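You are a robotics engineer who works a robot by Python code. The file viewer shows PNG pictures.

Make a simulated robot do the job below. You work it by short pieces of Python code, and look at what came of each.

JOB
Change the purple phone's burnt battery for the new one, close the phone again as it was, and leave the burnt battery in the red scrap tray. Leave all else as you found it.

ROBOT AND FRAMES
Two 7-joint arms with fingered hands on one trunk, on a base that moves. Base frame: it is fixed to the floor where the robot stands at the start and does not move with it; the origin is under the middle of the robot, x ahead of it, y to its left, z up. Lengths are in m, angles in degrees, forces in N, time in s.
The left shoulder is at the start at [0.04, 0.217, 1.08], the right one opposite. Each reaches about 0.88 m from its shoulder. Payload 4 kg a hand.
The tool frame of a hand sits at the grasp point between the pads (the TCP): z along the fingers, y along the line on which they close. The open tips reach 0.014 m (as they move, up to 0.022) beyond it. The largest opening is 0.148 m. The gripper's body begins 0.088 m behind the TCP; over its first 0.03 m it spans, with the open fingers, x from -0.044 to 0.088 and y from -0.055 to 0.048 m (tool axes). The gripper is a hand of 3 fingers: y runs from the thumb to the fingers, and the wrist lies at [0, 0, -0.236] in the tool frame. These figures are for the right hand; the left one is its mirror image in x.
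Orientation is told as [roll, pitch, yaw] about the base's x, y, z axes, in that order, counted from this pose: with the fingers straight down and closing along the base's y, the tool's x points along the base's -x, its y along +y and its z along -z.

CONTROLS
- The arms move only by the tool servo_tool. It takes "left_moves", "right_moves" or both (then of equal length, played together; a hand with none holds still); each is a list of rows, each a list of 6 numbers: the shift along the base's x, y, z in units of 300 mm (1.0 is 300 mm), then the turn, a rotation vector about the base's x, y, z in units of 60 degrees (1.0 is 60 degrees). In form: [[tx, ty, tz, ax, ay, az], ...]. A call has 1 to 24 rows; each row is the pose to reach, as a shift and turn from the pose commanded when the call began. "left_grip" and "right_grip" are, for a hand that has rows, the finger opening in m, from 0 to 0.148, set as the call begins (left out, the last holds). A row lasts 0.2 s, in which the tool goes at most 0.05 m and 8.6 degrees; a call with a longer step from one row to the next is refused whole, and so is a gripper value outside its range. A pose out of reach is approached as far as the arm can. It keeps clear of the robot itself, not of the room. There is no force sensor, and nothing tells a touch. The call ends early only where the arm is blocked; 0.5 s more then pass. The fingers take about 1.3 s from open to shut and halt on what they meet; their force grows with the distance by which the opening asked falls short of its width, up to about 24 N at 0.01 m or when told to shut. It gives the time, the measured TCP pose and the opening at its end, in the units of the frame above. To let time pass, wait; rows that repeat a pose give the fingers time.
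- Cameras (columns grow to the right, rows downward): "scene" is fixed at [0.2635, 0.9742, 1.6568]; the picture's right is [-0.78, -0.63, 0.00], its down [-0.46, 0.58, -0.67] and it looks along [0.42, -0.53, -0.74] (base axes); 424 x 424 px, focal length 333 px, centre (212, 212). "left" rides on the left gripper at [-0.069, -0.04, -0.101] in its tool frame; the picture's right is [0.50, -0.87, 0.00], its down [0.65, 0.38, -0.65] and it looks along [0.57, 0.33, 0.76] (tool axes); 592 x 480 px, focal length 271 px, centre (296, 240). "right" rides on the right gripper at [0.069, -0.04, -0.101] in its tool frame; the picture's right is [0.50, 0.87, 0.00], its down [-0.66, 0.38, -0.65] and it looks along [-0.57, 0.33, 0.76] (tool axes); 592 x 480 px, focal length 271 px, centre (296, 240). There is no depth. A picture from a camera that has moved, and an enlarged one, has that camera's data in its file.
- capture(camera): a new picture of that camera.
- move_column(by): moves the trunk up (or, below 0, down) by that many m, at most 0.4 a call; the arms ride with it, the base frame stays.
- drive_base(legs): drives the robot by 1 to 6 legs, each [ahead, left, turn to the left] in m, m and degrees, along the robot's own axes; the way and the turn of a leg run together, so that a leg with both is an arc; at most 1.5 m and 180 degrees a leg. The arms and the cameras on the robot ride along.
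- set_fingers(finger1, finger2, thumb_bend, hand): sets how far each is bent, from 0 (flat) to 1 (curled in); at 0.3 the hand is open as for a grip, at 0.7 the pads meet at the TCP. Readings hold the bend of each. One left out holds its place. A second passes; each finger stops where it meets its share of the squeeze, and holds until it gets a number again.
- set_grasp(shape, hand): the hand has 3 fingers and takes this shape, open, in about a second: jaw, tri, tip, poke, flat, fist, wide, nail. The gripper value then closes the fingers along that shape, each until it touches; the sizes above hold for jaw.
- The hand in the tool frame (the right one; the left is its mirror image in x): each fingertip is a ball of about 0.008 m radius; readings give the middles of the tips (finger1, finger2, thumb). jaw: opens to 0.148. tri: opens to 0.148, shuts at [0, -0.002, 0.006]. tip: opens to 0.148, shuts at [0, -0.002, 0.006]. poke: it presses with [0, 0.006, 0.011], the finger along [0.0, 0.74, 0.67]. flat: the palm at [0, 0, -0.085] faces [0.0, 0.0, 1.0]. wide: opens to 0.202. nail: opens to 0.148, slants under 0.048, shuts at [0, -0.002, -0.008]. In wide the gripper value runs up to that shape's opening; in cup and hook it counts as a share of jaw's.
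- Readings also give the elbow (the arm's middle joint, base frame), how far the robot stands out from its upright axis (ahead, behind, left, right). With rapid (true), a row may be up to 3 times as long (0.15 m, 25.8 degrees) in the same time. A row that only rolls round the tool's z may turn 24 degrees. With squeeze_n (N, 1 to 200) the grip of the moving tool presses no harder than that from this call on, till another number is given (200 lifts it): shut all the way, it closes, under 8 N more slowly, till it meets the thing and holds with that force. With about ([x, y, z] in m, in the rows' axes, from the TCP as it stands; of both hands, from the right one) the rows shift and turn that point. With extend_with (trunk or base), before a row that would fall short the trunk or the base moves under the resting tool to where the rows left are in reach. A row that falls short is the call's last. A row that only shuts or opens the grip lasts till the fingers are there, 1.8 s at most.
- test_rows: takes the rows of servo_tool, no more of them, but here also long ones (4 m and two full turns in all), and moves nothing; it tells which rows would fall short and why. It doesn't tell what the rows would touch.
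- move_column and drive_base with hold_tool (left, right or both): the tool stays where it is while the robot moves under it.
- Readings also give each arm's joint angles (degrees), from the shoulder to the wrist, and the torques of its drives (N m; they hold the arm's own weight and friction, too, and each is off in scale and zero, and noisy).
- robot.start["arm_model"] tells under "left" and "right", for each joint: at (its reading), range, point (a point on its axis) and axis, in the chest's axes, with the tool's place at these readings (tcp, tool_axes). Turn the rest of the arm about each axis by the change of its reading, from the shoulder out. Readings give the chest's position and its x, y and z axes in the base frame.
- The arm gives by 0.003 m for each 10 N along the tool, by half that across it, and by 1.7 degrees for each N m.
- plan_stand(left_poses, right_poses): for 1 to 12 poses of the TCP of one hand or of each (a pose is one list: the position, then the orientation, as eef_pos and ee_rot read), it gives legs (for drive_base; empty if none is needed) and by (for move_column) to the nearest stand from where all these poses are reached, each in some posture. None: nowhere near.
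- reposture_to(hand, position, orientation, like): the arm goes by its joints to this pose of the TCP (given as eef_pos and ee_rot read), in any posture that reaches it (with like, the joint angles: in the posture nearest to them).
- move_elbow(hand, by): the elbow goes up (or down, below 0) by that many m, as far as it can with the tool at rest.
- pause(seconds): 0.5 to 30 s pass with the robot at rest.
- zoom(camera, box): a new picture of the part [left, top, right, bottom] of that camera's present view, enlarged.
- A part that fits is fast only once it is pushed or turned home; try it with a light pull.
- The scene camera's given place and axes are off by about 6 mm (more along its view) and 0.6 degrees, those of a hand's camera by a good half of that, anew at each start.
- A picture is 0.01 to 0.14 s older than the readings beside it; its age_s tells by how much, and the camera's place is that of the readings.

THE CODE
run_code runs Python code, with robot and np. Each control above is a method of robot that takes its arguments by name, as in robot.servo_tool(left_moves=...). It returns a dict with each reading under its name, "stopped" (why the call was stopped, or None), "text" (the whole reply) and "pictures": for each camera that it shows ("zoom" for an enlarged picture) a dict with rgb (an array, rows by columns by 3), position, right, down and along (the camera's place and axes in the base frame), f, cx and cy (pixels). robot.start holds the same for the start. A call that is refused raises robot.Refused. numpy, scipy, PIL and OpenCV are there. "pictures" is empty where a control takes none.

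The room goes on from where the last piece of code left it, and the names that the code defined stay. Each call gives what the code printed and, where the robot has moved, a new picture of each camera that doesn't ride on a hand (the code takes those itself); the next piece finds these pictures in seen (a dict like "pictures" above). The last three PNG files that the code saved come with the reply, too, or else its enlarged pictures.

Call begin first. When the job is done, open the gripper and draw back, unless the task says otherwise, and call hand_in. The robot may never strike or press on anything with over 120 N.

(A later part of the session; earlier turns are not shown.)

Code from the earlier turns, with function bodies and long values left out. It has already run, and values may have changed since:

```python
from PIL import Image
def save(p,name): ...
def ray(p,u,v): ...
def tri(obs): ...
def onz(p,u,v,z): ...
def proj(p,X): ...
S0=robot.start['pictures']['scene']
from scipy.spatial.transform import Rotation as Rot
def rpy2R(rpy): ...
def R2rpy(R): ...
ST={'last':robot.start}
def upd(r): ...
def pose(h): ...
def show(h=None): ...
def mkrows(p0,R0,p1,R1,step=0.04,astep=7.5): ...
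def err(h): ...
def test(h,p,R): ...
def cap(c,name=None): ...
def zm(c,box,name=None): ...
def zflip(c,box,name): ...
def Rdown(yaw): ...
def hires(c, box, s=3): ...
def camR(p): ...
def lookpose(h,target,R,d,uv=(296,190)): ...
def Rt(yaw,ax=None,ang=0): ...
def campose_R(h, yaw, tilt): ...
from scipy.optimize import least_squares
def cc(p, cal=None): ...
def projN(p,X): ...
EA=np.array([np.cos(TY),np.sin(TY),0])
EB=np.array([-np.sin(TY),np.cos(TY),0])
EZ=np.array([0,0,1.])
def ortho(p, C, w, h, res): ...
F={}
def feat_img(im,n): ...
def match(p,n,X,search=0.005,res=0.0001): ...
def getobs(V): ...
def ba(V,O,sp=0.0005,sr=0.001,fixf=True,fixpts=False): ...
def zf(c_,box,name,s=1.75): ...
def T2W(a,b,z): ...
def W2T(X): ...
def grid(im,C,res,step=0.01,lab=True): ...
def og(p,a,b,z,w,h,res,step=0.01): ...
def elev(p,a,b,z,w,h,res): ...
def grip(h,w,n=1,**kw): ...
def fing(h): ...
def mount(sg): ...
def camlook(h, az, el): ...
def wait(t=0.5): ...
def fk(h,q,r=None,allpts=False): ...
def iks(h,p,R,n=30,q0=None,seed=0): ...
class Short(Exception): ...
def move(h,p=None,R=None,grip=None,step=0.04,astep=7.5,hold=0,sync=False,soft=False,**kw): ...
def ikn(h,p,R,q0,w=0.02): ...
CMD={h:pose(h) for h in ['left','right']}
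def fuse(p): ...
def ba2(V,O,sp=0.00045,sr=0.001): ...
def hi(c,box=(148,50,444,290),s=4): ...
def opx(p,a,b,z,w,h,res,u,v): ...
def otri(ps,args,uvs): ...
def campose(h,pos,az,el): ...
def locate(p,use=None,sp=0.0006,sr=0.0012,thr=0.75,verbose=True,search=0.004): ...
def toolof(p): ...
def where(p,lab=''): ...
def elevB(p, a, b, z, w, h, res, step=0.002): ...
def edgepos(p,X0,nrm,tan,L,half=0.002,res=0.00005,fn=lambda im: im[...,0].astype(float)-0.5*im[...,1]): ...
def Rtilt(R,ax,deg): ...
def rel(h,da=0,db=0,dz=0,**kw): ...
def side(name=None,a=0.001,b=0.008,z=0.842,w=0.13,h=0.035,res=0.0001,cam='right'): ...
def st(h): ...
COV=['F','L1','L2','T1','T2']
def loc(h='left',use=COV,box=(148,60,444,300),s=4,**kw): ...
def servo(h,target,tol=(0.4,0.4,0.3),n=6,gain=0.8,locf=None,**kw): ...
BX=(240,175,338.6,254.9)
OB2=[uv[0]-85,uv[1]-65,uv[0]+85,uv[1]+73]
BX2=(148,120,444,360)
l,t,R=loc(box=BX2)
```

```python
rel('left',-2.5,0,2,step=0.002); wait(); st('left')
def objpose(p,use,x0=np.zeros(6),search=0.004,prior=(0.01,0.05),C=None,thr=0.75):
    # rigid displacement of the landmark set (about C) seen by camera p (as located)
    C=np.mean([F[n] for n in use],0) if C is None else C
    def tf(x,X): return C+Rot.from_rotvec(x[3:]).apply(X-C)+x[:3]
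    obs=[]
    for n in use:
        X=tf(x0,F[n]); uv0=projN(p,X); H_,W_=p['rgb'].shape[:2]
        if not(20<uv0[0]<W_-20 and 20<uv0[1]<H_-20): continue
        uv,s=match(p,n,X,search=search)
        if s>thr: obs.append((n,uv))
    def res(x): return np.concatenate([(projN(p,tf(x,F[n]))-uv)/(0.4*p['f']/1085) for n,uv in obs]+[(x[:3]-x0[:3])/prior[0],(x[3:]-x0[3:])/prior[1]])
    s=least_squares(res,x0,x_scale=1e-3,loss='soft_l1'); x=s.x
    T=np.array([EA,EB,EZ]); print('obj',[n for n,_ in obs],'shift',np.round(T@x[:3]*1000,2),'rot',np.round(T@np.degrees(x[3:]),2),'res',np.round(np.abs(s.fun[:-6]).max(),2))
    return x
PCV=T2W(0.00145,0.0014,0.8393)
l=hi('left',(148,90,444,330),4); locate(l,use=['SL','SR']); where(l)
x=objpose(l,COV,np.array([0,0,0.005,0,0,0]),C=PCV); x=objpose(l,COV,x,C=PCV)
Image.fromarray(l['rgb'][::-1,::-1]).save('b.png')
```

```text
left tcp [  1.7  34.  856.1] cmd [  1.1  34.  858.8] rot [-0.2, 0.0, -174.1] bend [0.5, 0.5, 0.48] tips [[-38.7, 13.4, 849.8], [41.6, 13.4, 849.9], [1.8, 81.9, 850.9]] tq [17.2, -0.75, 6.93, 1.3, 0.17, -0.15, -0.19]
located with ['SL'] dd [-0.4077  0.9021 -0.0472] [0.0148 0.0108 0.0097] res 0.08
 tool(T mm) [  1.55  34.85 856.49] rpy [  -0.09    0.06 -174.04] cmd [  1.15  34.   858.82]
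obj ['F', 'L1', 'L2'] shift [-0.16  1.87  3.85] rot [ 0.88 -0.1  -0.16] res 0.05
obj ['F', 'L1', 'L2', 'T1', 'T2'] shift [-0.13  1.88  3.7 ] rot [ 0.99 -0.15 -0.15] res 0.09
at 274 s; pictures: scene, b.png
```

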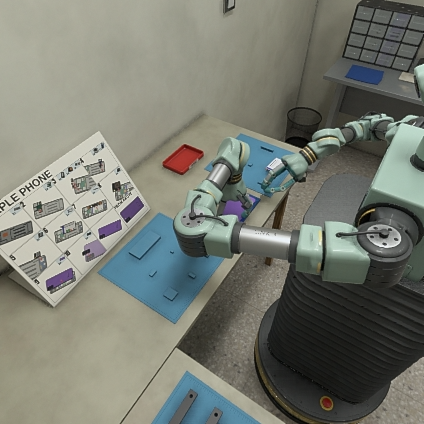

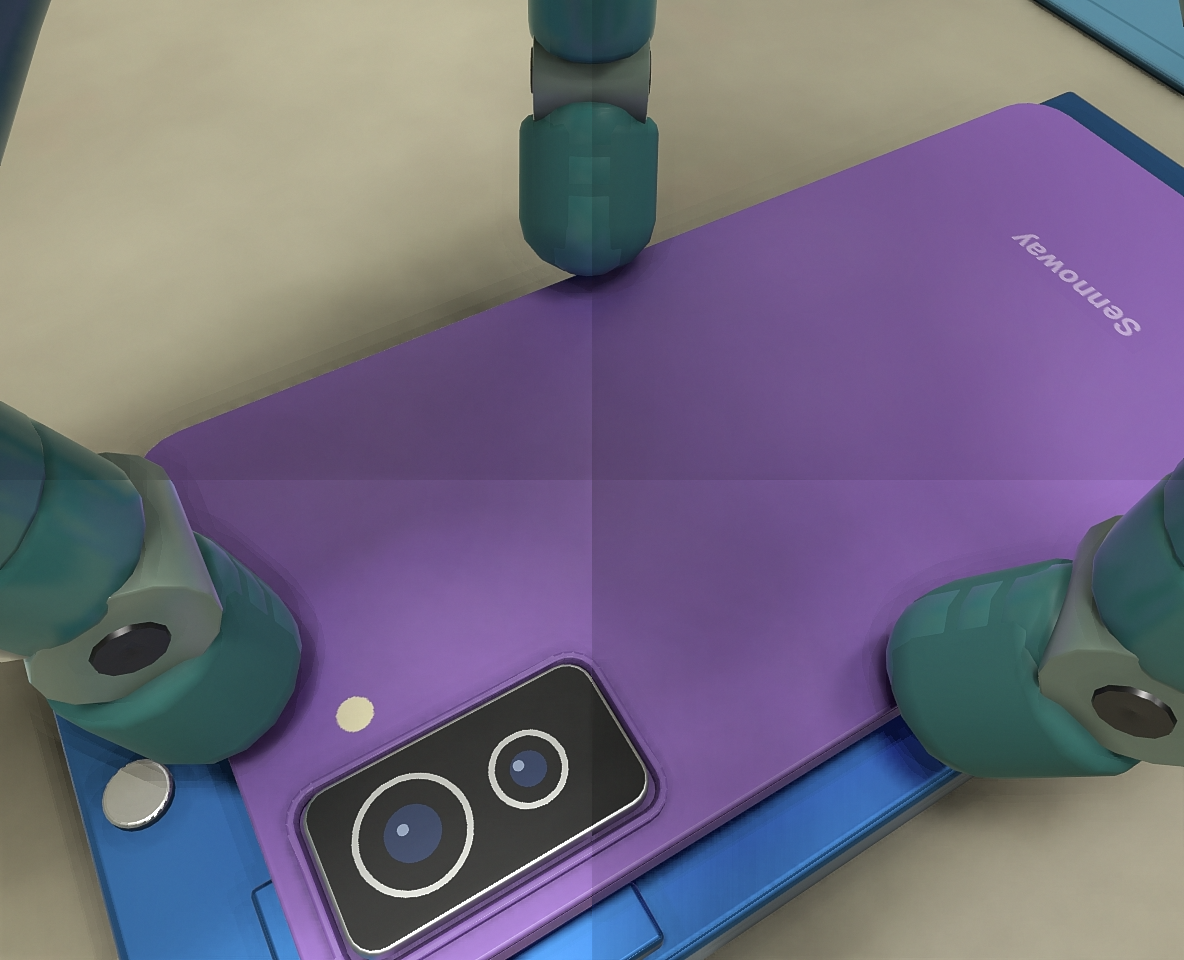

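```python
def chk(x0=None):
    global x,l
    l=hi('left',(148,90,444,330),4); locate(l,use=['SL','SR'],verbose=False); where(l)
    x=objpose(l,COV,x,C=PCV); return x
rel('left',0,-1.9,0,step=0.002); wait(); chk()
rel('left',0,0,-4.5,step=0.002); wait(); x[2]-=0.003; chk(); st('left')
zf('right',OB2,'a.png');
```

```text
tool(T mm) [  0.21  33.29 857.86] rpy [  -0.12    0.06 -173.85] cmd [  1.15  32.1  858.82]
obj ['F', 'L1', 'L2', 'T1', 'T2'] shift [-1.07  0.38  5.06] rot [ 1.03 -0.15  0.26] res 0.07
 tool(T mm) [  0.62  32.27 854.11] rpy [   0.13    0.05 -174.08] cmd [  1.15  32.1  854.32]
obj ['F', 'L1', 'L2', 'T1', 'T2'] shift [-0.77 -0.7   1.5 ] rot [ 0.67 -0.08  0.01] res 0.11
left tcp [  1.1  33.  853.9] cmd [  1.1  32.1 854.3] rot [0.1, 0.0, -174.1] bend [0.5, 0.5, 0.48] tips [[-39.3, 12.3, 847.7], [42.0, 12.6, 848.4], [1.2, 80.9, 848.4]] tq [15.53, -0.53, 6.17, 1.96, 0.46, 0.08, -0.13]
at 276 s; pictures: scene, a.png
```

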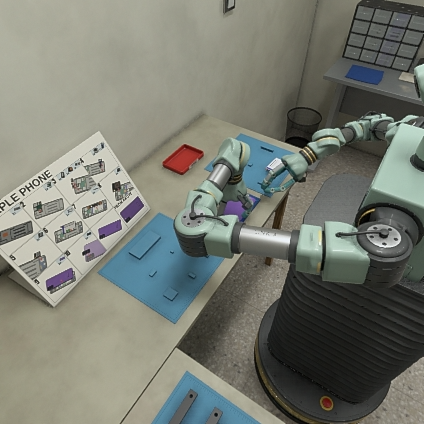

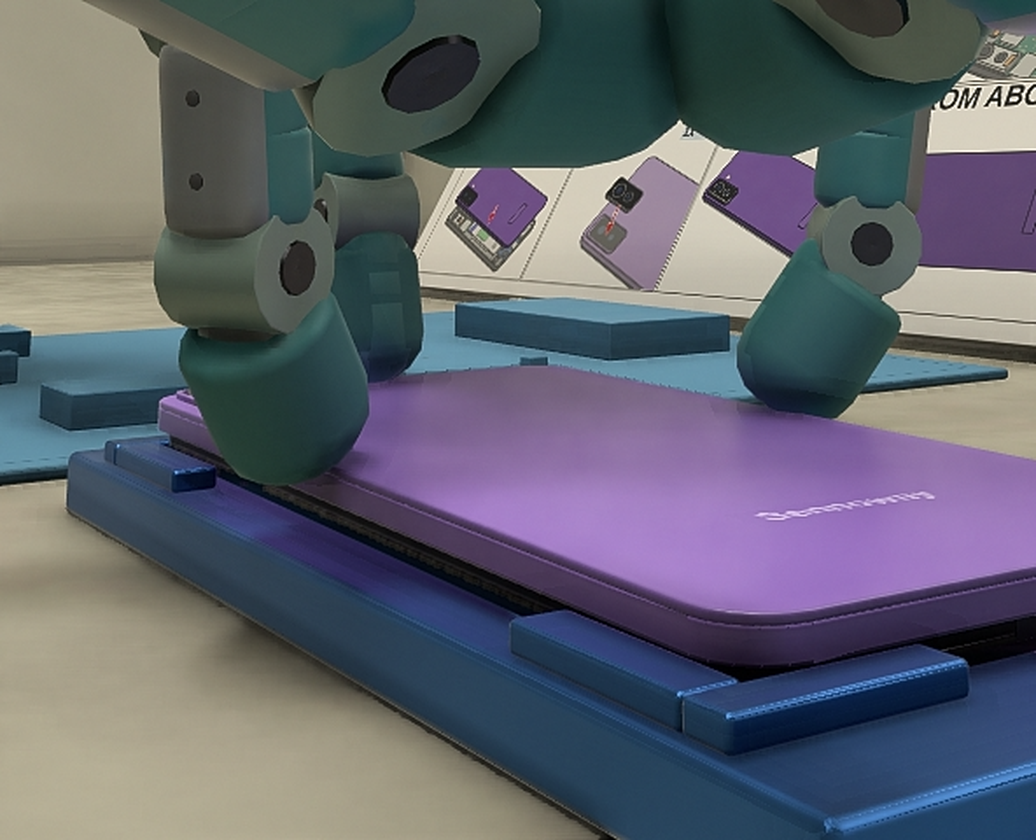

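```python
rel('left',0.7,0.4,0.5); wait(); chk()
rel('left',0,0,-2.5,step=0.001); wait(); chk(); st('left')
zf('right',OB2,'a.png');
```

```text
tool(T mm) [  0.91  32.93 853.09] rpy [   0.39    0.05 -174.1 ] cmd [  1.85  32.5  854.82]
obj ['F', 'L2', 'T1', 'T2'] shift [-0.52 -0.22  0.63] rot [ 0.4  -0.08 -0.01] res 0.06
 tool(T mm) [  1.15  33.29 851.96] rpy [   0.68   -0.02 -174.15] cmd [  1.85  32.5  852.32]
obj ['F', 'L2', 'T1', 'T2'] shift [-0.43  0.04 -0.29] rot [ 0.04 -0.01 -0.13] res 0.05
left tcp [  1.4  32.8 851.9] cmd [  1.8  32.5 852.3] rot [0.7, 0.0, -174.2] bend [0.5, 0.5, 0.48] tips [[-38.9, 12.2, 846.0], [42.4, 12.3, 846.6], [1.7, 80.7, 845.9]] tq [15.35, 0.49, 4.91, 0.92, 0.04, 0.26, -0.2]
at 279 s; pictures: scene, a.png
```

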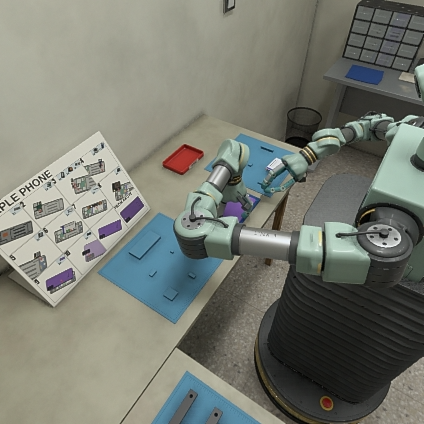

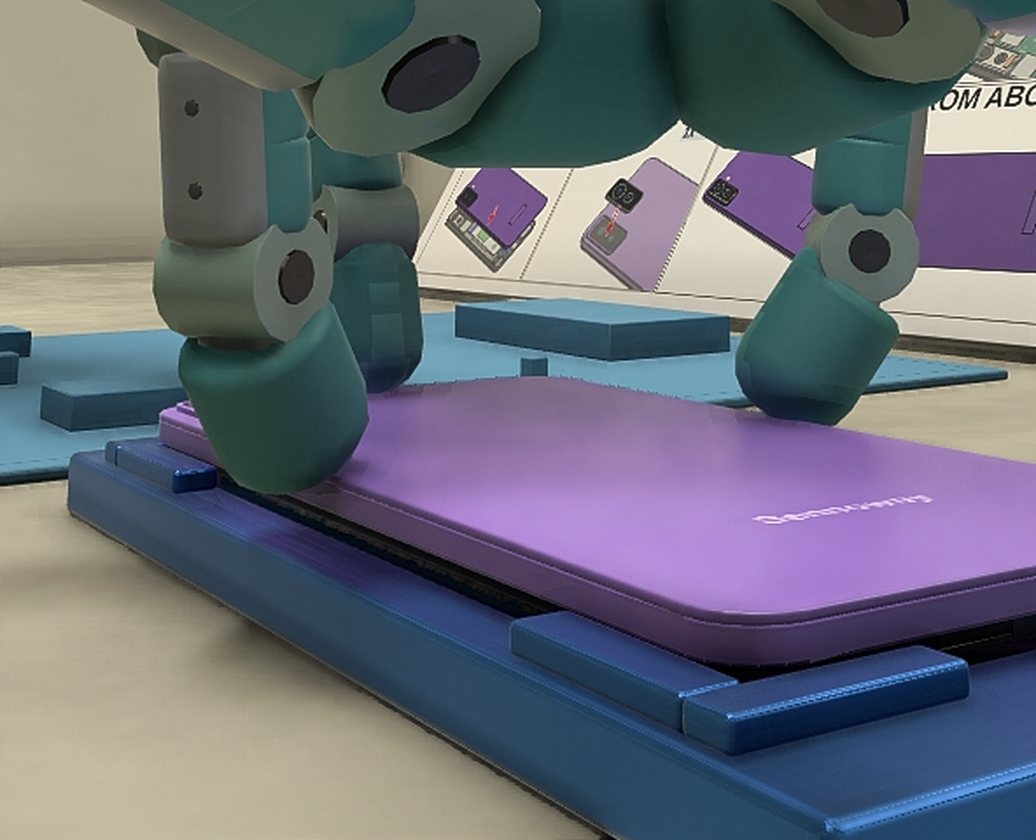

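```python
rel('left',3.5,0,0.5,step=0.001); wait(); chk(); st('left')
for i in range(3):
    rel('left',0,0,1.5); wait(); chk(); st('left')
    if x[2]>0.0012: break
zf('right',OB2,'a.png');
```

```text
tool(T mm) [  2.41  33.19 851.79] rpy [   0.61   -0.13 -174.03] cmd [  5.35  32.5  852.82]
obj ['F', 'L1', 'L2', 'T1', 'T2'] shift [ 0.35  0.1  -0.5 ] rot [ 0.07  0.   -0.34] res 0.04
left tcp [  3.5  33.4 852.3] cmd [  5.3  32.5 852.8] rot [0.6, -0.1, -174.1] bend [0.5, 0.5, 0.48] tips [[-37.6, 13.4, 846.6], [44.7, 13.4, 846.7], [3.7, 81.3, 846.4]] tq [17.35, -0.25, 6.15, -0.03, -0.82, -0.47, -0.19]
 tool(T mm) [  2.54  33.15 852.01] rpy [   0.58   -0.23 -173.96] cmd [  5.35  32.5  854.32]
obj ['F', 'L1', 'L2', 'T1', 'T2'] shift [ 0.49  0.06 -0.29] rot [ 0.1   0.1  -0.26] res 0.07
left tcp [  3.6  33.4 852.5] cmd [  5.3  32.5 854.3] rot [0.6, -0.2, -174.0] bend [0.5, 0.5, 0.48] tips [[-37.5, 13.3, 846.9], [44.8, 13.4, 846.9], [3.7, 81.2, 846.6]] tq [18.23, -0.26, 6.62, 0.11, -0.82, -0.54, -0.24]
 tool(T mm) [  2.51  33.   852.92] rpy [   0.22   -0.33 -173.92] cmd [  5.35  32.5  855.82]
obj ['F', 'L1', 'L2', 'T1', 'T2'] shift [ 0.5  -0.02  0.38] rot [ 0.52  0.2  -0.18] res 0.1
left tcp [  3.5  32.  853.6] cmd [  5.3  32.5 855.8] rot [0.2, -0.3, -174.0] bend [0.5, 0.5, 0.48] tips [[-37.7, 12.0, 847.9], [44.6, 12.1, 847.8], [3.5, 79.9, 848.0]] tq [18.88, -0.19, 7.15, 0.14, -0.82, -0.6, -0.28]
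 tool(T mm) [  1.98  32.89 855.25] rpy [  -0.12   -0.46 -173.8 ] cmd [  5.35  32.5  857.32]
obj ['F', 'L1', 'L2', 'T1', 'T2'] shift [ 0.05 -0.06  2.49] rot [ 0.91  0.35 -0.03] res 0.15
left tcp [  2.9  32.8 855.4] cmd [  5.3  32.5 857.3] rot [-0.2, -0.5, -173.8] bend [0.5, 0.5, 0.48] tips [[-38.1, 12.6, 849.7], [44.2, 13.0, 849.3], [2.8, 80.7, 850.2]] tq [19.4, -0.28, 7.49, 0.33, -0.84, -0.68, -0.3]
at 283 s; pictures: scene, a.png
```

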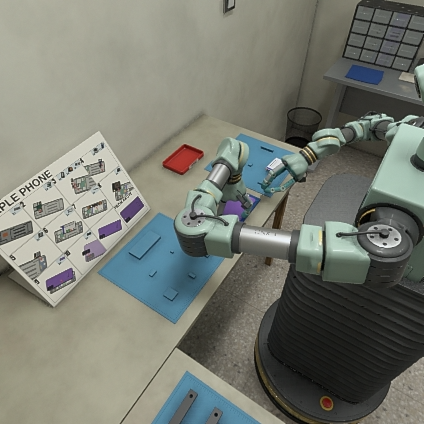

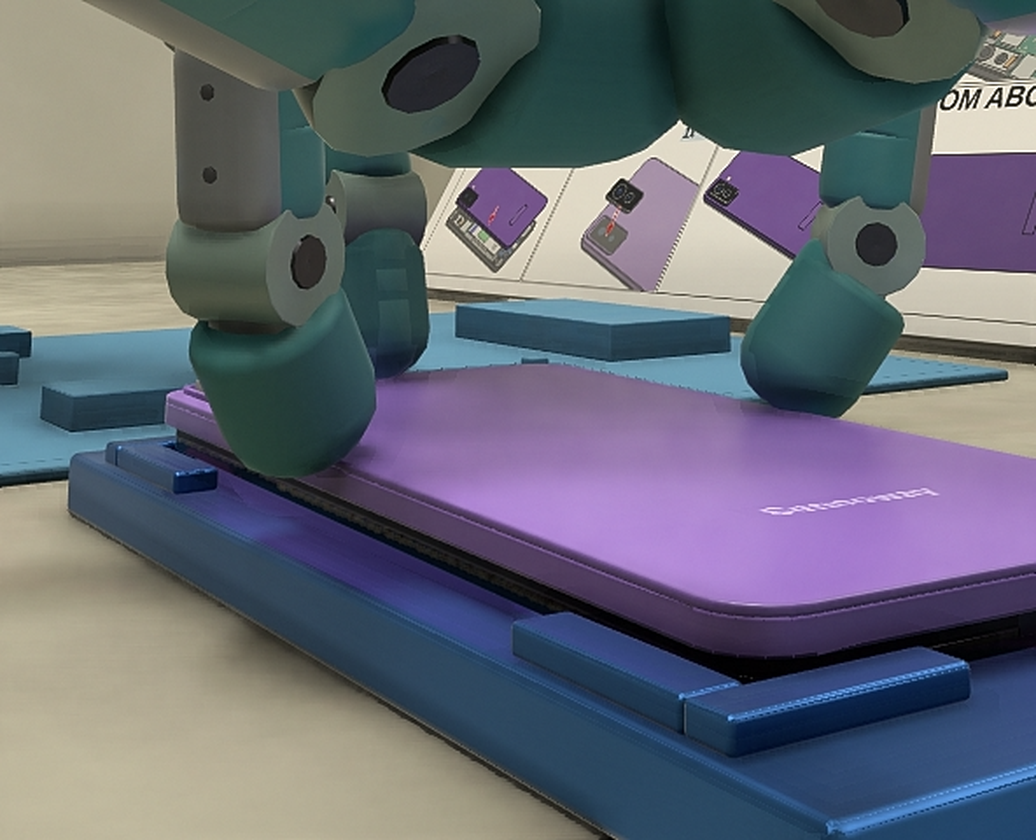

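```python
rel('left',-1.0,0,-4.0,step=0.001); wait(); rel('left',-2.2,0,-0.8,step=0.001); wait(); chk(); st('left')
grip('left',0.10,1); rel('left',0,0,15,step=0.01); wait(); chk()
zf('right',OB2,'a.png');
```

```text
tool(T mm) [  1.98  32.54 852.76] rpy [   0.64    0.05 -173.88] cmd [  2.15  32.5  852.52]
obj ['F', 'T1', 'T2'] shift [ 0.31 -0.33  0.6 ] rot [ 0.12 -0.17  0.09] res 0.09
left tcp [  2.5  33.  853.6] cmd [  2.1  32.5 852.5] rot [0.6, 0.1, -173.8] bend [0.5, 0.5, 0.48] tips [[-38.6, 12.8, 847.7], [43.7, 13.2, 848.2], [2.4, 80.9, 847.7]] tq [15.78, -0.82, 5.61, 1.37, 0.18, -0.12, -0.27]
 tool(T mm) [  1.64  32.61 867.2 ] rpy [   0.04   -0.01 -174.08] cmd [  2.15  32.5  867.52]
obj ['F', 'L1', 'L2', 'T1', 'T2'] shift [ 0.31 -0.53  0.2 ] rot [ 0.02 -0.01 -0.02] res 0.09
at 288 s; pictures: scene, a.png
```

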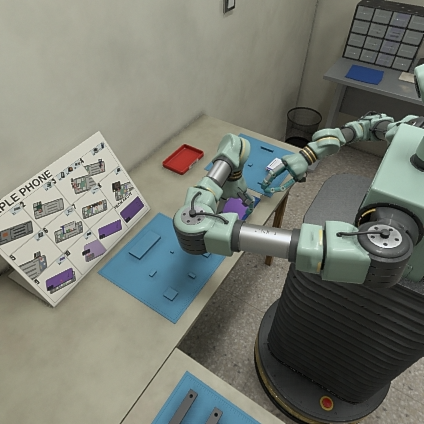

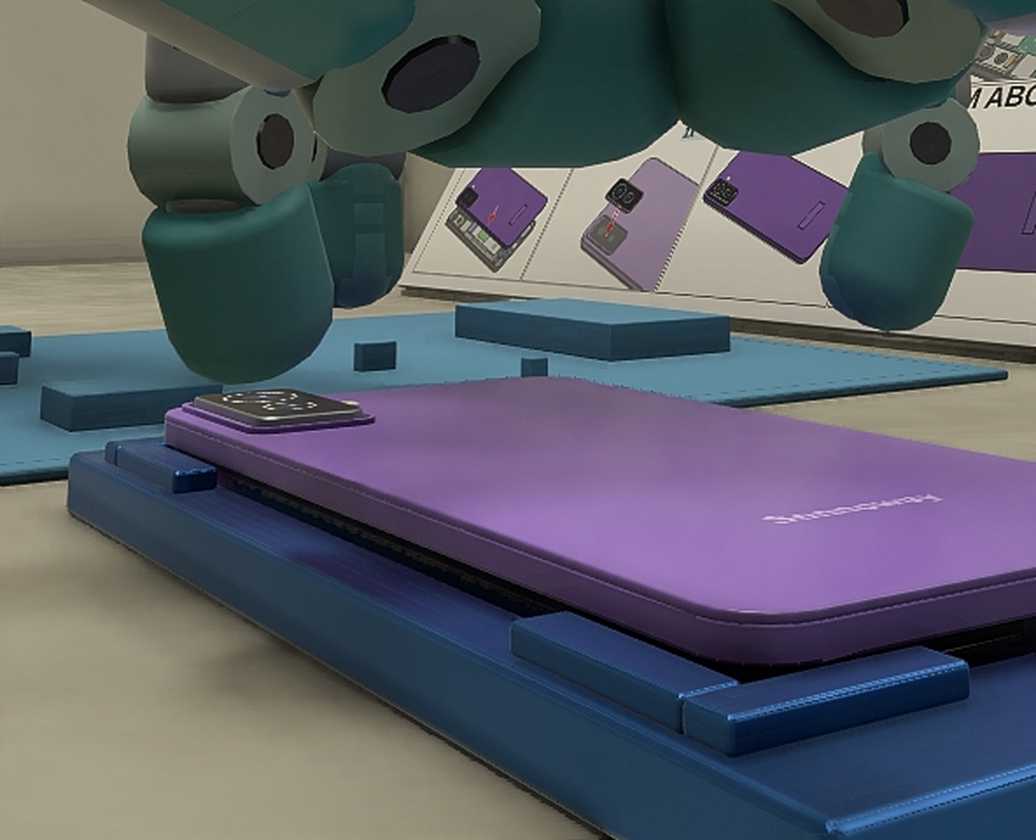

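```python
upd(robot.set_grasp(shape='nail',hand='left'))
move('left',T2W(-0.024,0.068,0.86),Rdown(186.15),grip=0.030,step=0.02,hold=4,squeeze_n=10)
move('left',T2W(-0.024,0.068,0.845),step=0.005)
RH=camlook('right',96,30)
move('right',T2W(-0.03,-0.10,0.92),camlook('right',80,15)); move('right',T2W(-0.015,-0.035,0.875),RH); wait(); st('right'); show()
c0=cap('right'); Image.fromarray(c0['rgb'][::-1,::-1]).save('a.png')
c0=cap('left'); Image.fromarray(c0['rgb'][::-1,::-1]).save('b.png')
uv=projN(S0,T2W(0,0.0,0.93)); z=zm('scene',[uv[0]-60,uv[1]-60,uv[0]+60,uv[1]+60]); Image.fromarray(z['rgb']).resize((848,848),Image.LANCZOS).save('c.png')
```

```text
right tcp [-12.6 -33.3 873.9] cmd [-15. -35. 875.] rot [9.6, -16.5, 64.6] bend [0.71, 0.71, 0.7] tips [[-17.5, -33.3, 867.4], [-12.4, -25.7, 870.8], [-7.5, -34.2, 868.3]] tq [17.01, 0.26, 6.62, 2.07, 0.0, -0.25, -0.02]
left [0.6588, 0.3995, 0.8442] [0.1, 0.0, -174.1] w 0.0297 q [79.1, 27.1, -86.1, 112.8, -136.8, 113.2, 137.1] stop None t 295.9
right [0.6809, 0.2976, 0.8739] [9.6, -16.5, 64.6] w 0.0001 q [77.5, 29.0, -80.3, 112.5, -125.0, 93.9, 84.5] stop None t 295.9
at 296 s; pictures: scene, a.png, b.png, c.png
```

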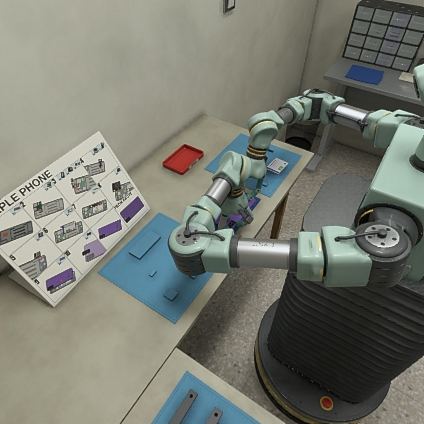

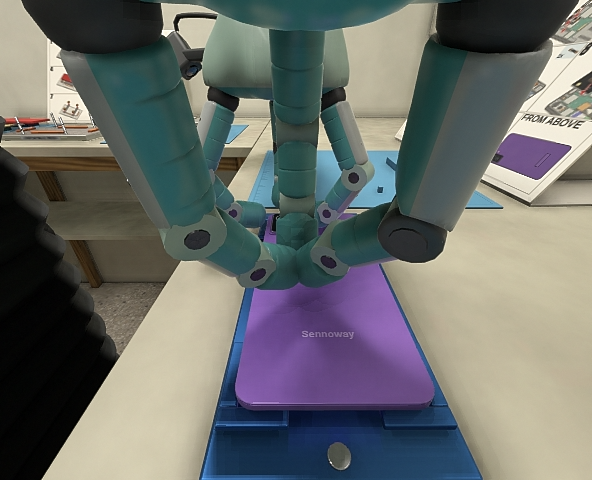

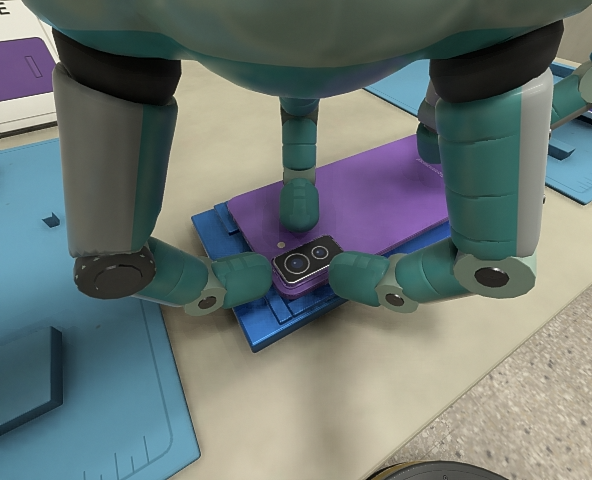

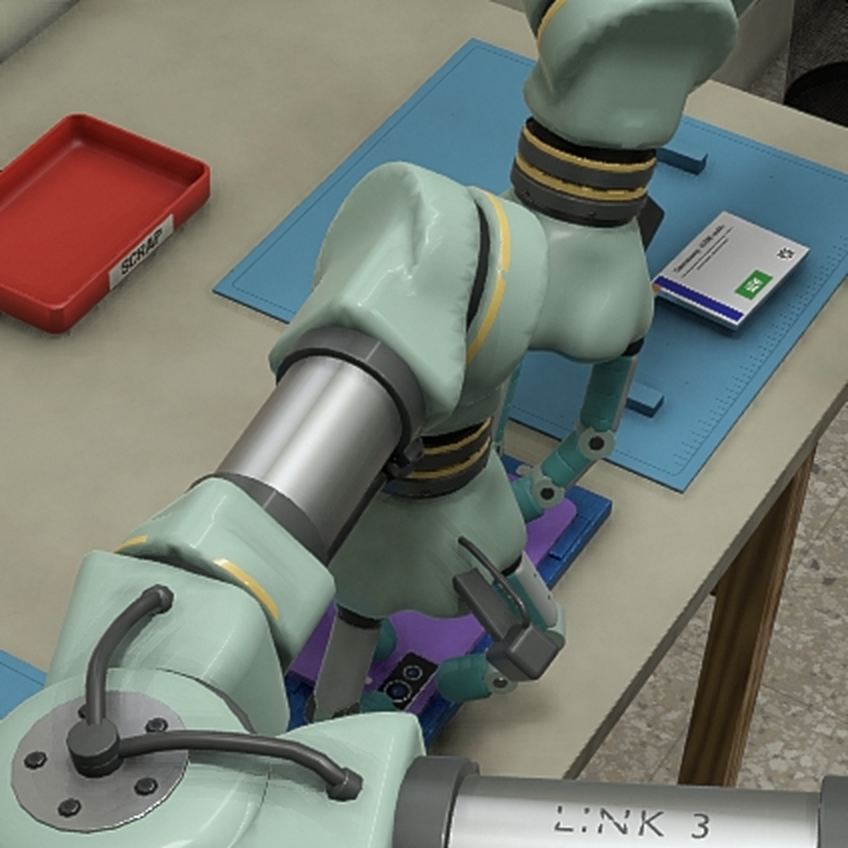

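```python
move('right',T2W(-0.018,-0.016,0.861),step=0.01); wait(); st('right')
for i in range(5):
    rel('right',0,0,-2); wait(); st('right')
    if pose('right')[0][2]-CMD['right'][0][2]>0.001: break
l,t,R=servo('left',[-0.02425,0.0680,0.8397],box=BX,s=6)
grip('left',0.0,1,squeeze_n=12); wait(); fing('left'); st('left')
l,t,R=loc(box=BX,s=6); Image.fromarray(l['rgb'][::-1,::-1]).save('b.png')
```

```text
right tcp [-17.8 -14.7 861.3] cmd [-18. -16. 861.] rot [9.7, -16.5, 64.5] bend [0.71, 0.71, 0.7] tips [[-22.7, -14.7, 854.8], [-17.6, -7.2, 858.2], [-12.7, -15.7, 855.7]] tq [17.19, 0.32, 5.61, 1.81, 0.06, -0.19, 0.02]
right tcp [-17.4 -15.5 858.6] cmd [-18. -16. 859.] rot [9.7, -16.5, 64.5] bend [0.71, 0.71, 0.7] tips [[-22.3, -15.5, 852.1], [-17.2, -7.9, 855.5], [-12.3, -16.4, 853.0]] tq [17.55, -0.26, 6.11, 2.47, 0.0, -0.27, 0.01]
right tcp [-16.7 -16.4 857.8] cmd [-18. -16. 857.] rot [9.7, -16.5, 64.5] bend [0.71, 0.71, 0.7] tips [[-21.6, -16.4, 851.3], [-16.5, -8.9, 854.7], [-11.6, -17.4, 852.2]] tq [17.52, 0.03, 6.21, 2.59, 0.04, -0.17, -0.02]
right tcp [-17.5 -16.3 855. ] cmd [-18. -16. 855.] rot [9.6, -16.5, 64.5] bend [0.71, 0.71, 0.7] tips [[-22.4, -16.3, 848.5], [-17.3, -8.7, 851.9], [-12.4, -17.2, 849.4]] tq [18.07, 0.31, 5.73, 1.7, -0.06, -0.26, -0.11]
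right tcp [-18.  -16.9 856. ] cmd [-18. -16. 853.] rot [9.6, -16.6, 64.6] bend [0.71, 0.71, 0.7] tips [[-22.9, -16.9, 849.5], [-17.8, -9.4, 852.9], [-12.8, -17.9, 850.4]] tq [17.15, 1.0, 4.58, 1.36, -0.07, 0.01, -0.01]
 tool(T mm) [-25.12  69.9  843.42] rpy [   0.09    0.02 -174.09] cmd [-24.  68. 845.]
 tool(T mm) [-24.47  67.87 839.82] rpy [   0.08    0.01 -174.07] cmd [-23.31  66.48 842.03]
left nail w 0.0177 bend [0.71, 0.7, 0.58] r [16.9 17.9 17. ] z [-8.8 -8.1 -8. ] xy [-15.1   7.6  15.5   9.   -0.6 -17. ]
left tcp [-23.   66.9 840.7] cmd [-23.3  66.5 842. ] rot [0.1, 0.0, -174.0] bend [0.71, 0.7, 0.58] tips [[-38.1, 59.3, 849.5], [-7.5, 57.9, 848.8], [-23.6, 83.9, 848.7]] tq [15.72, -1.07, 6.38, 1.58, 0.22, -0.31, -0.21]
located with ['F'] dd [-0.9475  0.0212 -0.7482] [ 0.0004  0.0031 -0.0005] res 0.02
 tool(T mm) [-24.17  67.74 839.45] rpy [   0.08    0.02 -174.  ] cmd [-23.31  66.48 842.03]
at 306 s; pictures: scene, b.png
```

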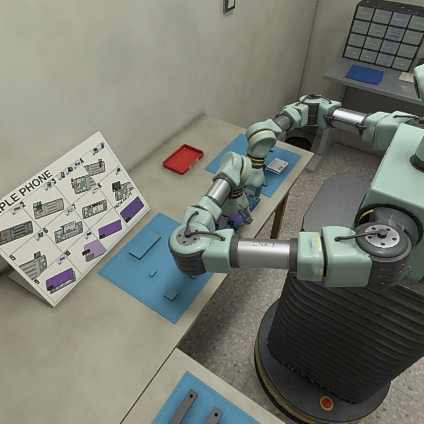

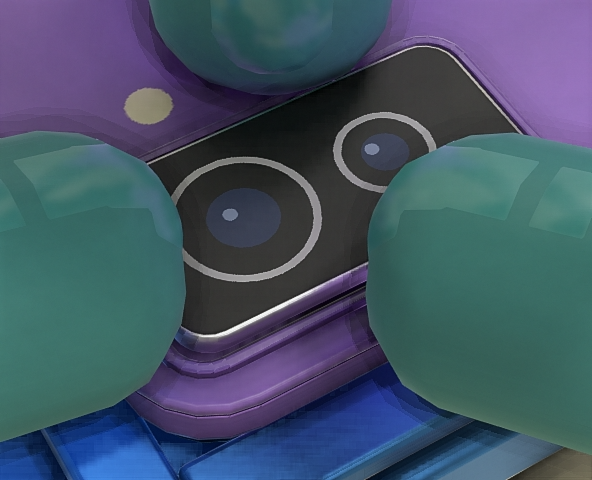

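```python
rel('right',0,0,-2); wait(); st('right')
ims=[]
for i in range(4):
    rel('left',0,0,1.5); wait(); st('left'); l=hi('left',BX,6); ims.append(l['rgb'][::-1,::-1])
    if pose('left')[0][2]>0.8425: break
st('right')
if len(ims)%2: ims.append(ims[-1]*0)
Image.fromarray(np.vstack([np.hstack(ims[i:i+2]) for i in range(0,len(ims),2)])).save('a.png')
```

```text
right tcp [-17.8 -17.1 855.8] cmd [-18. -16. 851.] rot [9.5, -16.7, 64.6] bend [0.71, 0.71, 0.7] tips [[-22.7, -17.1, 849.3], [-17.6, -9.6, 852.7], [-12.6, -18.1, 850.2]] tq [14.42, 0.83, 2.51, 1.82, -0.41, 0.15, 0.02]
left tcp [-25.2  67.7 843.6] cmd [-23.3  66.5 843.5] rot [0.1, 0.0, -174.1] bend [0.71, 0.7, 0.59] tips [[-40.4, 60.9, 851.0], [-9.2, 59.6, 852.2], [-24.3, 84.2, 852.3]] tq [15.69, 0.09, 6.17, 1.29, 0.14, -0.15, -0.18]
right tcp [-17.8 -17.2 855.7] cmd [-18. -16. 851.] rot [9.6, -16.7, 64.6] bend [0.71, 0.71, 0.71] tips [[-22.7, -17.2, 849.2], [-17.6, -9.7, 852.6], [-12.6, -18.2, 850.1]] tq [14.47, 0.38, 3.38, 0.82, -0.25, 0.14, -0.03]
at 308 s; pictures: scene, a.png
```

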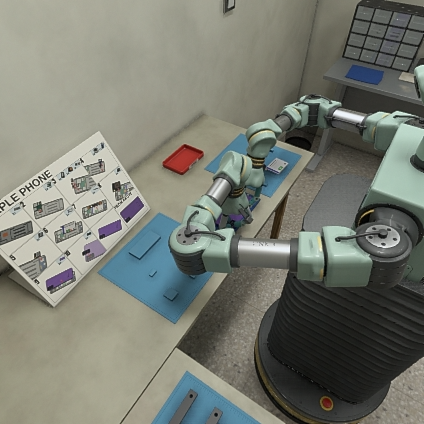

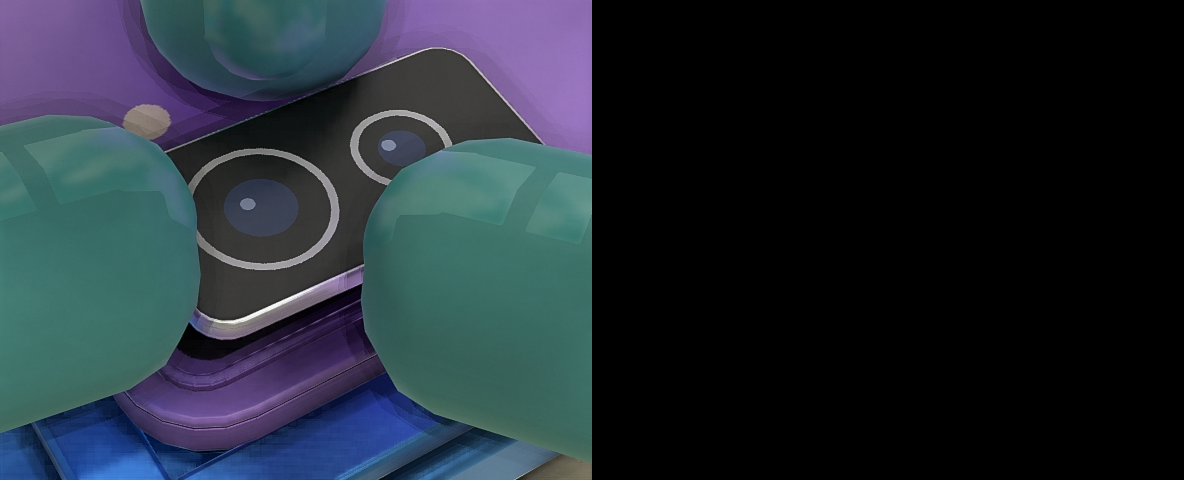

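```python
rel('left',0,0,16,step=0.008); wait(); st('left'); fing('left')
l=hi('left',(198,135,395,295),3); Image.fromarray(l['rgb'][::-1,::-1]).save('b.png')
rel('right',0,0,12,step=0.004); move('right',T2W(-0.015,-0.07,0.90),RH)
pO,RO=campose('right',T2W(0.001,-0.25,0.885),96,-11); move('right',pO,RO); wait()
side('a.png',a=-0.024,b=0.06,z=0.858,w=0.09,h=0.04);
```

```text
left tcp [-24.3  67.5 857.9] cmd [-23.3  66.5 859.5] rot [0.1, 0.0, -174.1] bend [0.72, 0.71, 0.61] tips [[-39.8, 64.4, 868.1], [-9.2, 63.1, 866.7], [-24.3, 77.4, 870.6]] tq [15.71, -0.47, 6.21, 1.14, 0.14, -0.12, -0.2]
left nail w 0.0149 bend [0.72, 0.71, 0.61] r [15.8 15.7  9.9] z [-10.2  -8.8 -12.7] xy [-15.5   3.2  15.1   4.4   0.   -9.9]
at 318 s; pictures: scene, b.png, a.png
```

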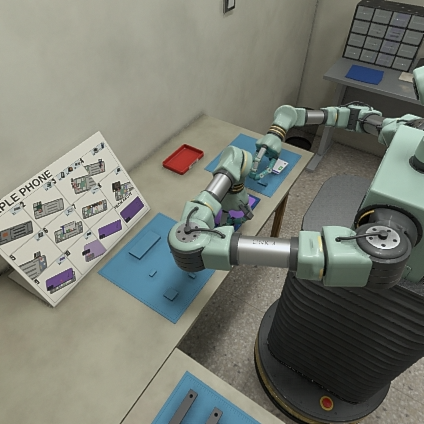

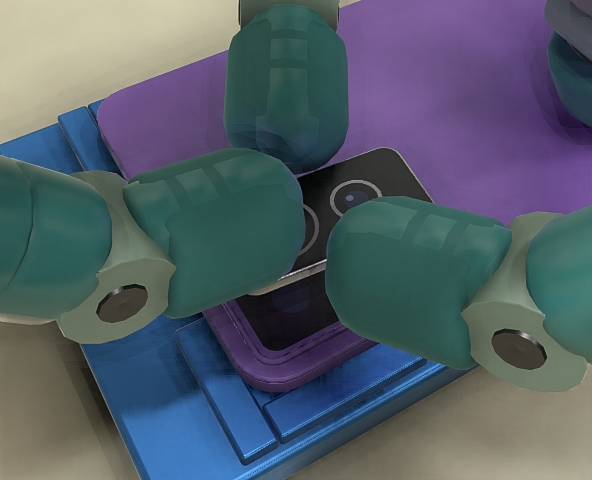

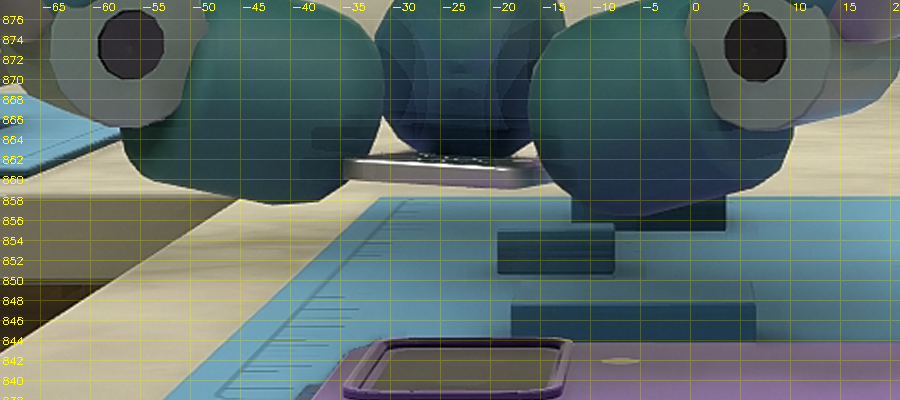

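```python
st('left'); fing('left')
l=hi('left',(247,170,345.6,249.9),6); Image.fromarray(l['rgb'][::-1,::-1]).resize((1184,960)).save('b.png')
```

```text
left tcp [-23.3  65.5 858.1] cmd [-23.3  66.5 859.5] rot [0.0, 0.0, -174.1] bend [0.72, 0.71, 0.61] tips [[-38.8, 62.3, 868.3], [-8.2, 61.1, 866.9], [-23.3, 75.4, 870.8]] tq [15.77, -0.17, 6.32, 1.21, 0.13, -0.12, -0.19]
left nail w 0.0149 bend [0.72, 0.71, 0.61] r [15.8 15.7  9.9] z [-10.2  -8.8 -12.7] xy [-15.5   3.2  15.1   4.4   0.   -9.9]
at 320 s; pictures: b.png
```

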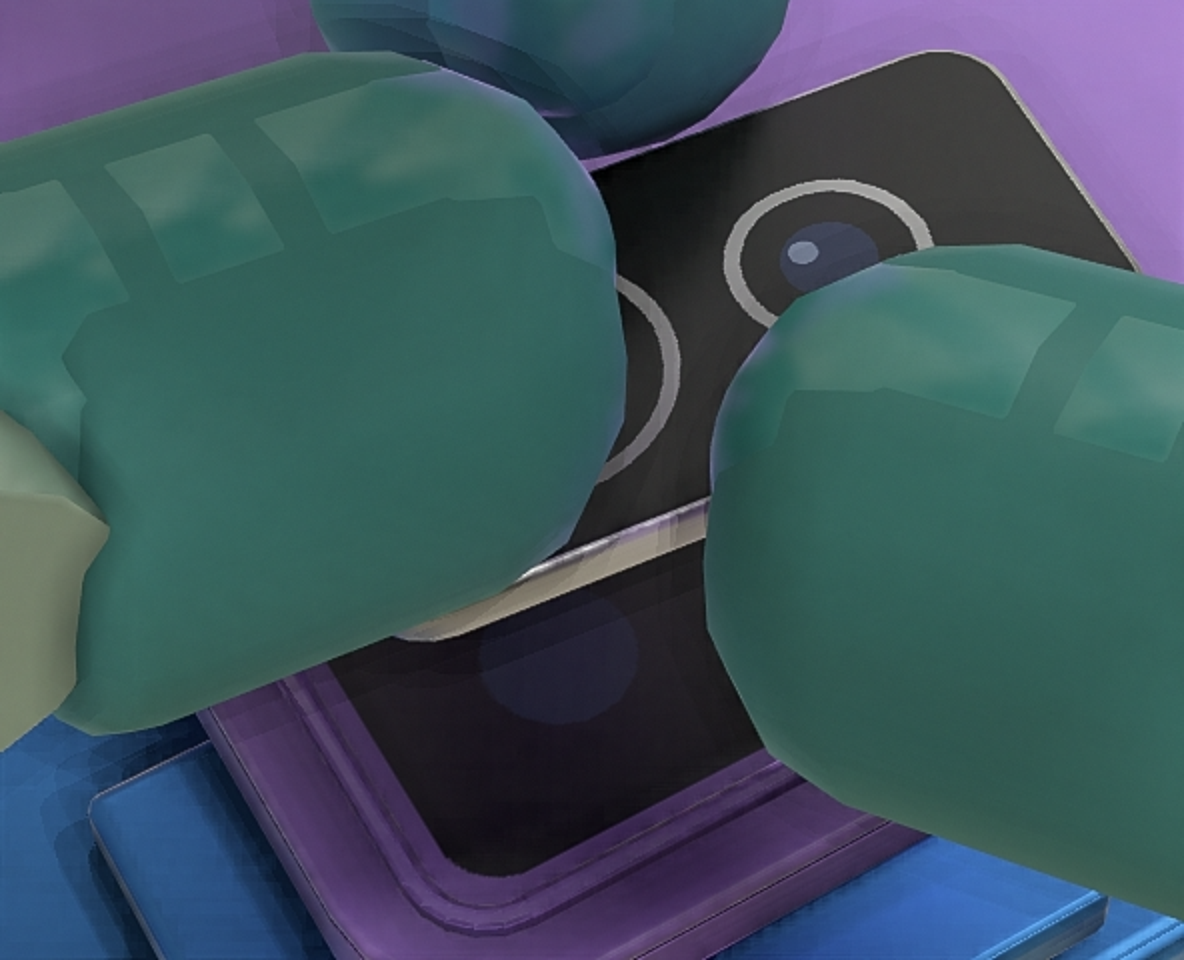

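```python
move('left',T2W(-0.02,0.068,0.875),step=0.01); move('left',T2W(0.048,0.205,0.87),step=0.02); move('left',T2W(0.048,0.205,0.829),step=0.008); wait(); st('left')
for i in range(6):
    rel('left',0,0,-1.3); wait(); st('left')
    if pose('left')[0][2]-CMD['left'][0][2]>0.0005: break
l=hi('left',(198,135,395,295),3); Image.fromarray(l['rgb'][::-1,::-1]).save('b.png')
```

```text
left tcp [ 46.2 205.3 829.7] cmd [ 48. 205. 829.] rot [0.2, 0.0, -174.1] bend [0.72, 0.71, 0.61] tips [[30.7, 202.2, 839.9], [61.3, 200.9, 838.5], [46.2, 215.2, 842.4]] tq [15.9, 0.62, 6.45, 1.22, 0.12, -0.11, -0.22]
left tcp [ 47.  204.9 827.5] cmd [ 48.  205.  827.7] rot [0.2, 0.0, -174.1] bend [0.72, 0.71, 0.61] tips [[31.5, 201.8, 837.7], [62.1, 200.5, 836.3], [47.0, 214.9, 840.2]] tq [16.04, 0.81, 6.44, 1.1, 0.14, -0.13, -0.19]
left tcp [ 47.1 205.5 826.7] cmd [ 48.  205.  826.4] rot [0.2, 0.0, -174.1] bend [0.72, 0.71, 0.61] tips [[31.6, 202.4, 836.9], [62.2, 201.1, 835.5], [47.2, 215.4, 839.4]] tq [15.9, 0.58, 6.48, 1.23, 0.14, -0.13, -0.19]
left tcp [ 49.3 204.8 825. ] cmd [ 48.  205.  825.1] rot [0.2, 0.0, -174.1] bend [0.72, 0.71, 0.61] tips [[33.8, 201.6, 835.2], [64.4, 200.4, 833.8], [49.3, 214.7, 837.7]] tq [15.97, 0.89, 6.45, 1.18, 0.11, -0.13, -0.18]
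left tcp [ 48.5 203.5 823.9] cmd [ 48.  205.  823.8] rot [0.2, 0.0, -174.1] bend [0.72, 0.72, 0.61] tips [[33.9, 200.8, 833.2], [62.9, 199.1, 833.0], [48.6, 213.5, 836.6]] tq [15.17, 0.36, 6.02, 1.34, 0.25, -0.16, -0.18]
left tcp [ 48.4 203.6 823.8] cmd [ 48.  205.  822.5] rot [0.2, 0.1, -174.0] bend [0.72, 0.72, 0.61] tips [[33.8, 200.8, 833.1], [62.8, 199.2, 832.9], [48.4, 213.5, 836.5]] tq [14.48, 0.68, 5.43, 1.21, 0.27, -0.03, -0.18]
at 337 s; pictures: scene, b.png
```

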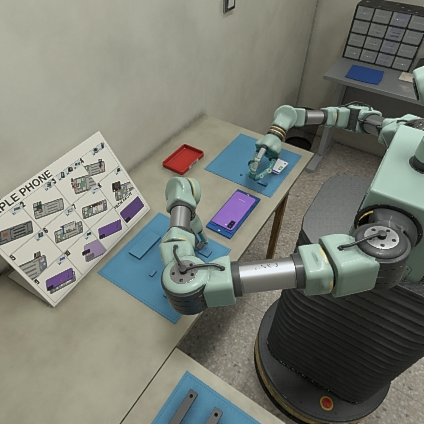

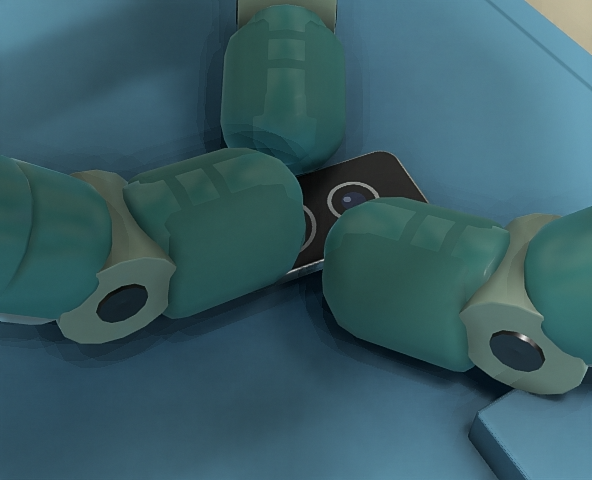

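```python
rel('left',0,0,9,step=0.005); move('left',T2W(0.056,0.222,0.8315),step=0.01); move('left',T2W(0.056,0.222,0.826),step=0.003); wait(); st('left')
for i in range(6):
    rel('left',0,0,-1.2); wait(); st('left')
    if ST['last']['left_joint torques'][0]<15.4 or pose('left')[0][2]-CMD['left'][0][2]>0.001: break
grip('left',0.032,1); wait(); st('left')
rel('left',0,0,25,step=0.008); wait()
LC=hi('left',(198,115,395,275),6); Image.fromarray(LC['rgb'][::-1,::-1]).save('b.png')
```

```text
left tcp [ 54.9 220.7 824.5] cmd [ 56. 222. 826.] rot [0.2, 0.0, -174.1] bend [0.72, 0.71, 0.61] tips [[40.3, 217.9, 833.8], [69.3, 216.3, 833.6], [54.9, 230.6, 837.2]] tq [16.04, 0.97, 6.5, 1.12, 0.15, -0.12, -0.2]
left tcp [ 56.7 221.4 822.3] cmd [ 56.  222.  824.8] rot [0.2, 0.0, -174.1] bend [0.72, 0.71, 0.61] tips [[42.0, 218.6, 831.6], [71.0, 217.0, 831.4], [56.7, 231.3, 835.0]] tq [15.84, 0.89, 6.3, 1.19, 0.14, -0.1, -0.2]
left tcp [ 55.6 222.7 823.5] cmd [ 56.  222.  823.6] rot [0.2, 0.1, -174.1] bend [0.72, 0.72, 0.61] tips [[41.0, 220.0, 832.8], [70.0, 218.3, 832.6], [55.6, 232.7, 836.2]] tq [14.58, 1.13, 5.49, 1.15, 0.21, 0.02, -0.18]
left tcp [ 54.5 222.4 823. ] cmd [ 56.  222.  823.6] rot [0.2, 0.0, -174.1] bend [0.66, 0.66, 0.55] tips [[33.6, 210.9, 830.8], [75.6, 210.2, 830.6], [55.2, 246.1, 830.6]] tq [15.28, 0.93, 5.91, 1.35, 0.34, -0.11, -0.22]
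tile off 1 0 -0.20000000000004547 -0.20000000000004547 1627.7 1627.1
tile off 1 1 -0.20000000000004547 -0.20000000000004547 1627.7 1627.1
at 350 s; pictures: scene, b.png
```

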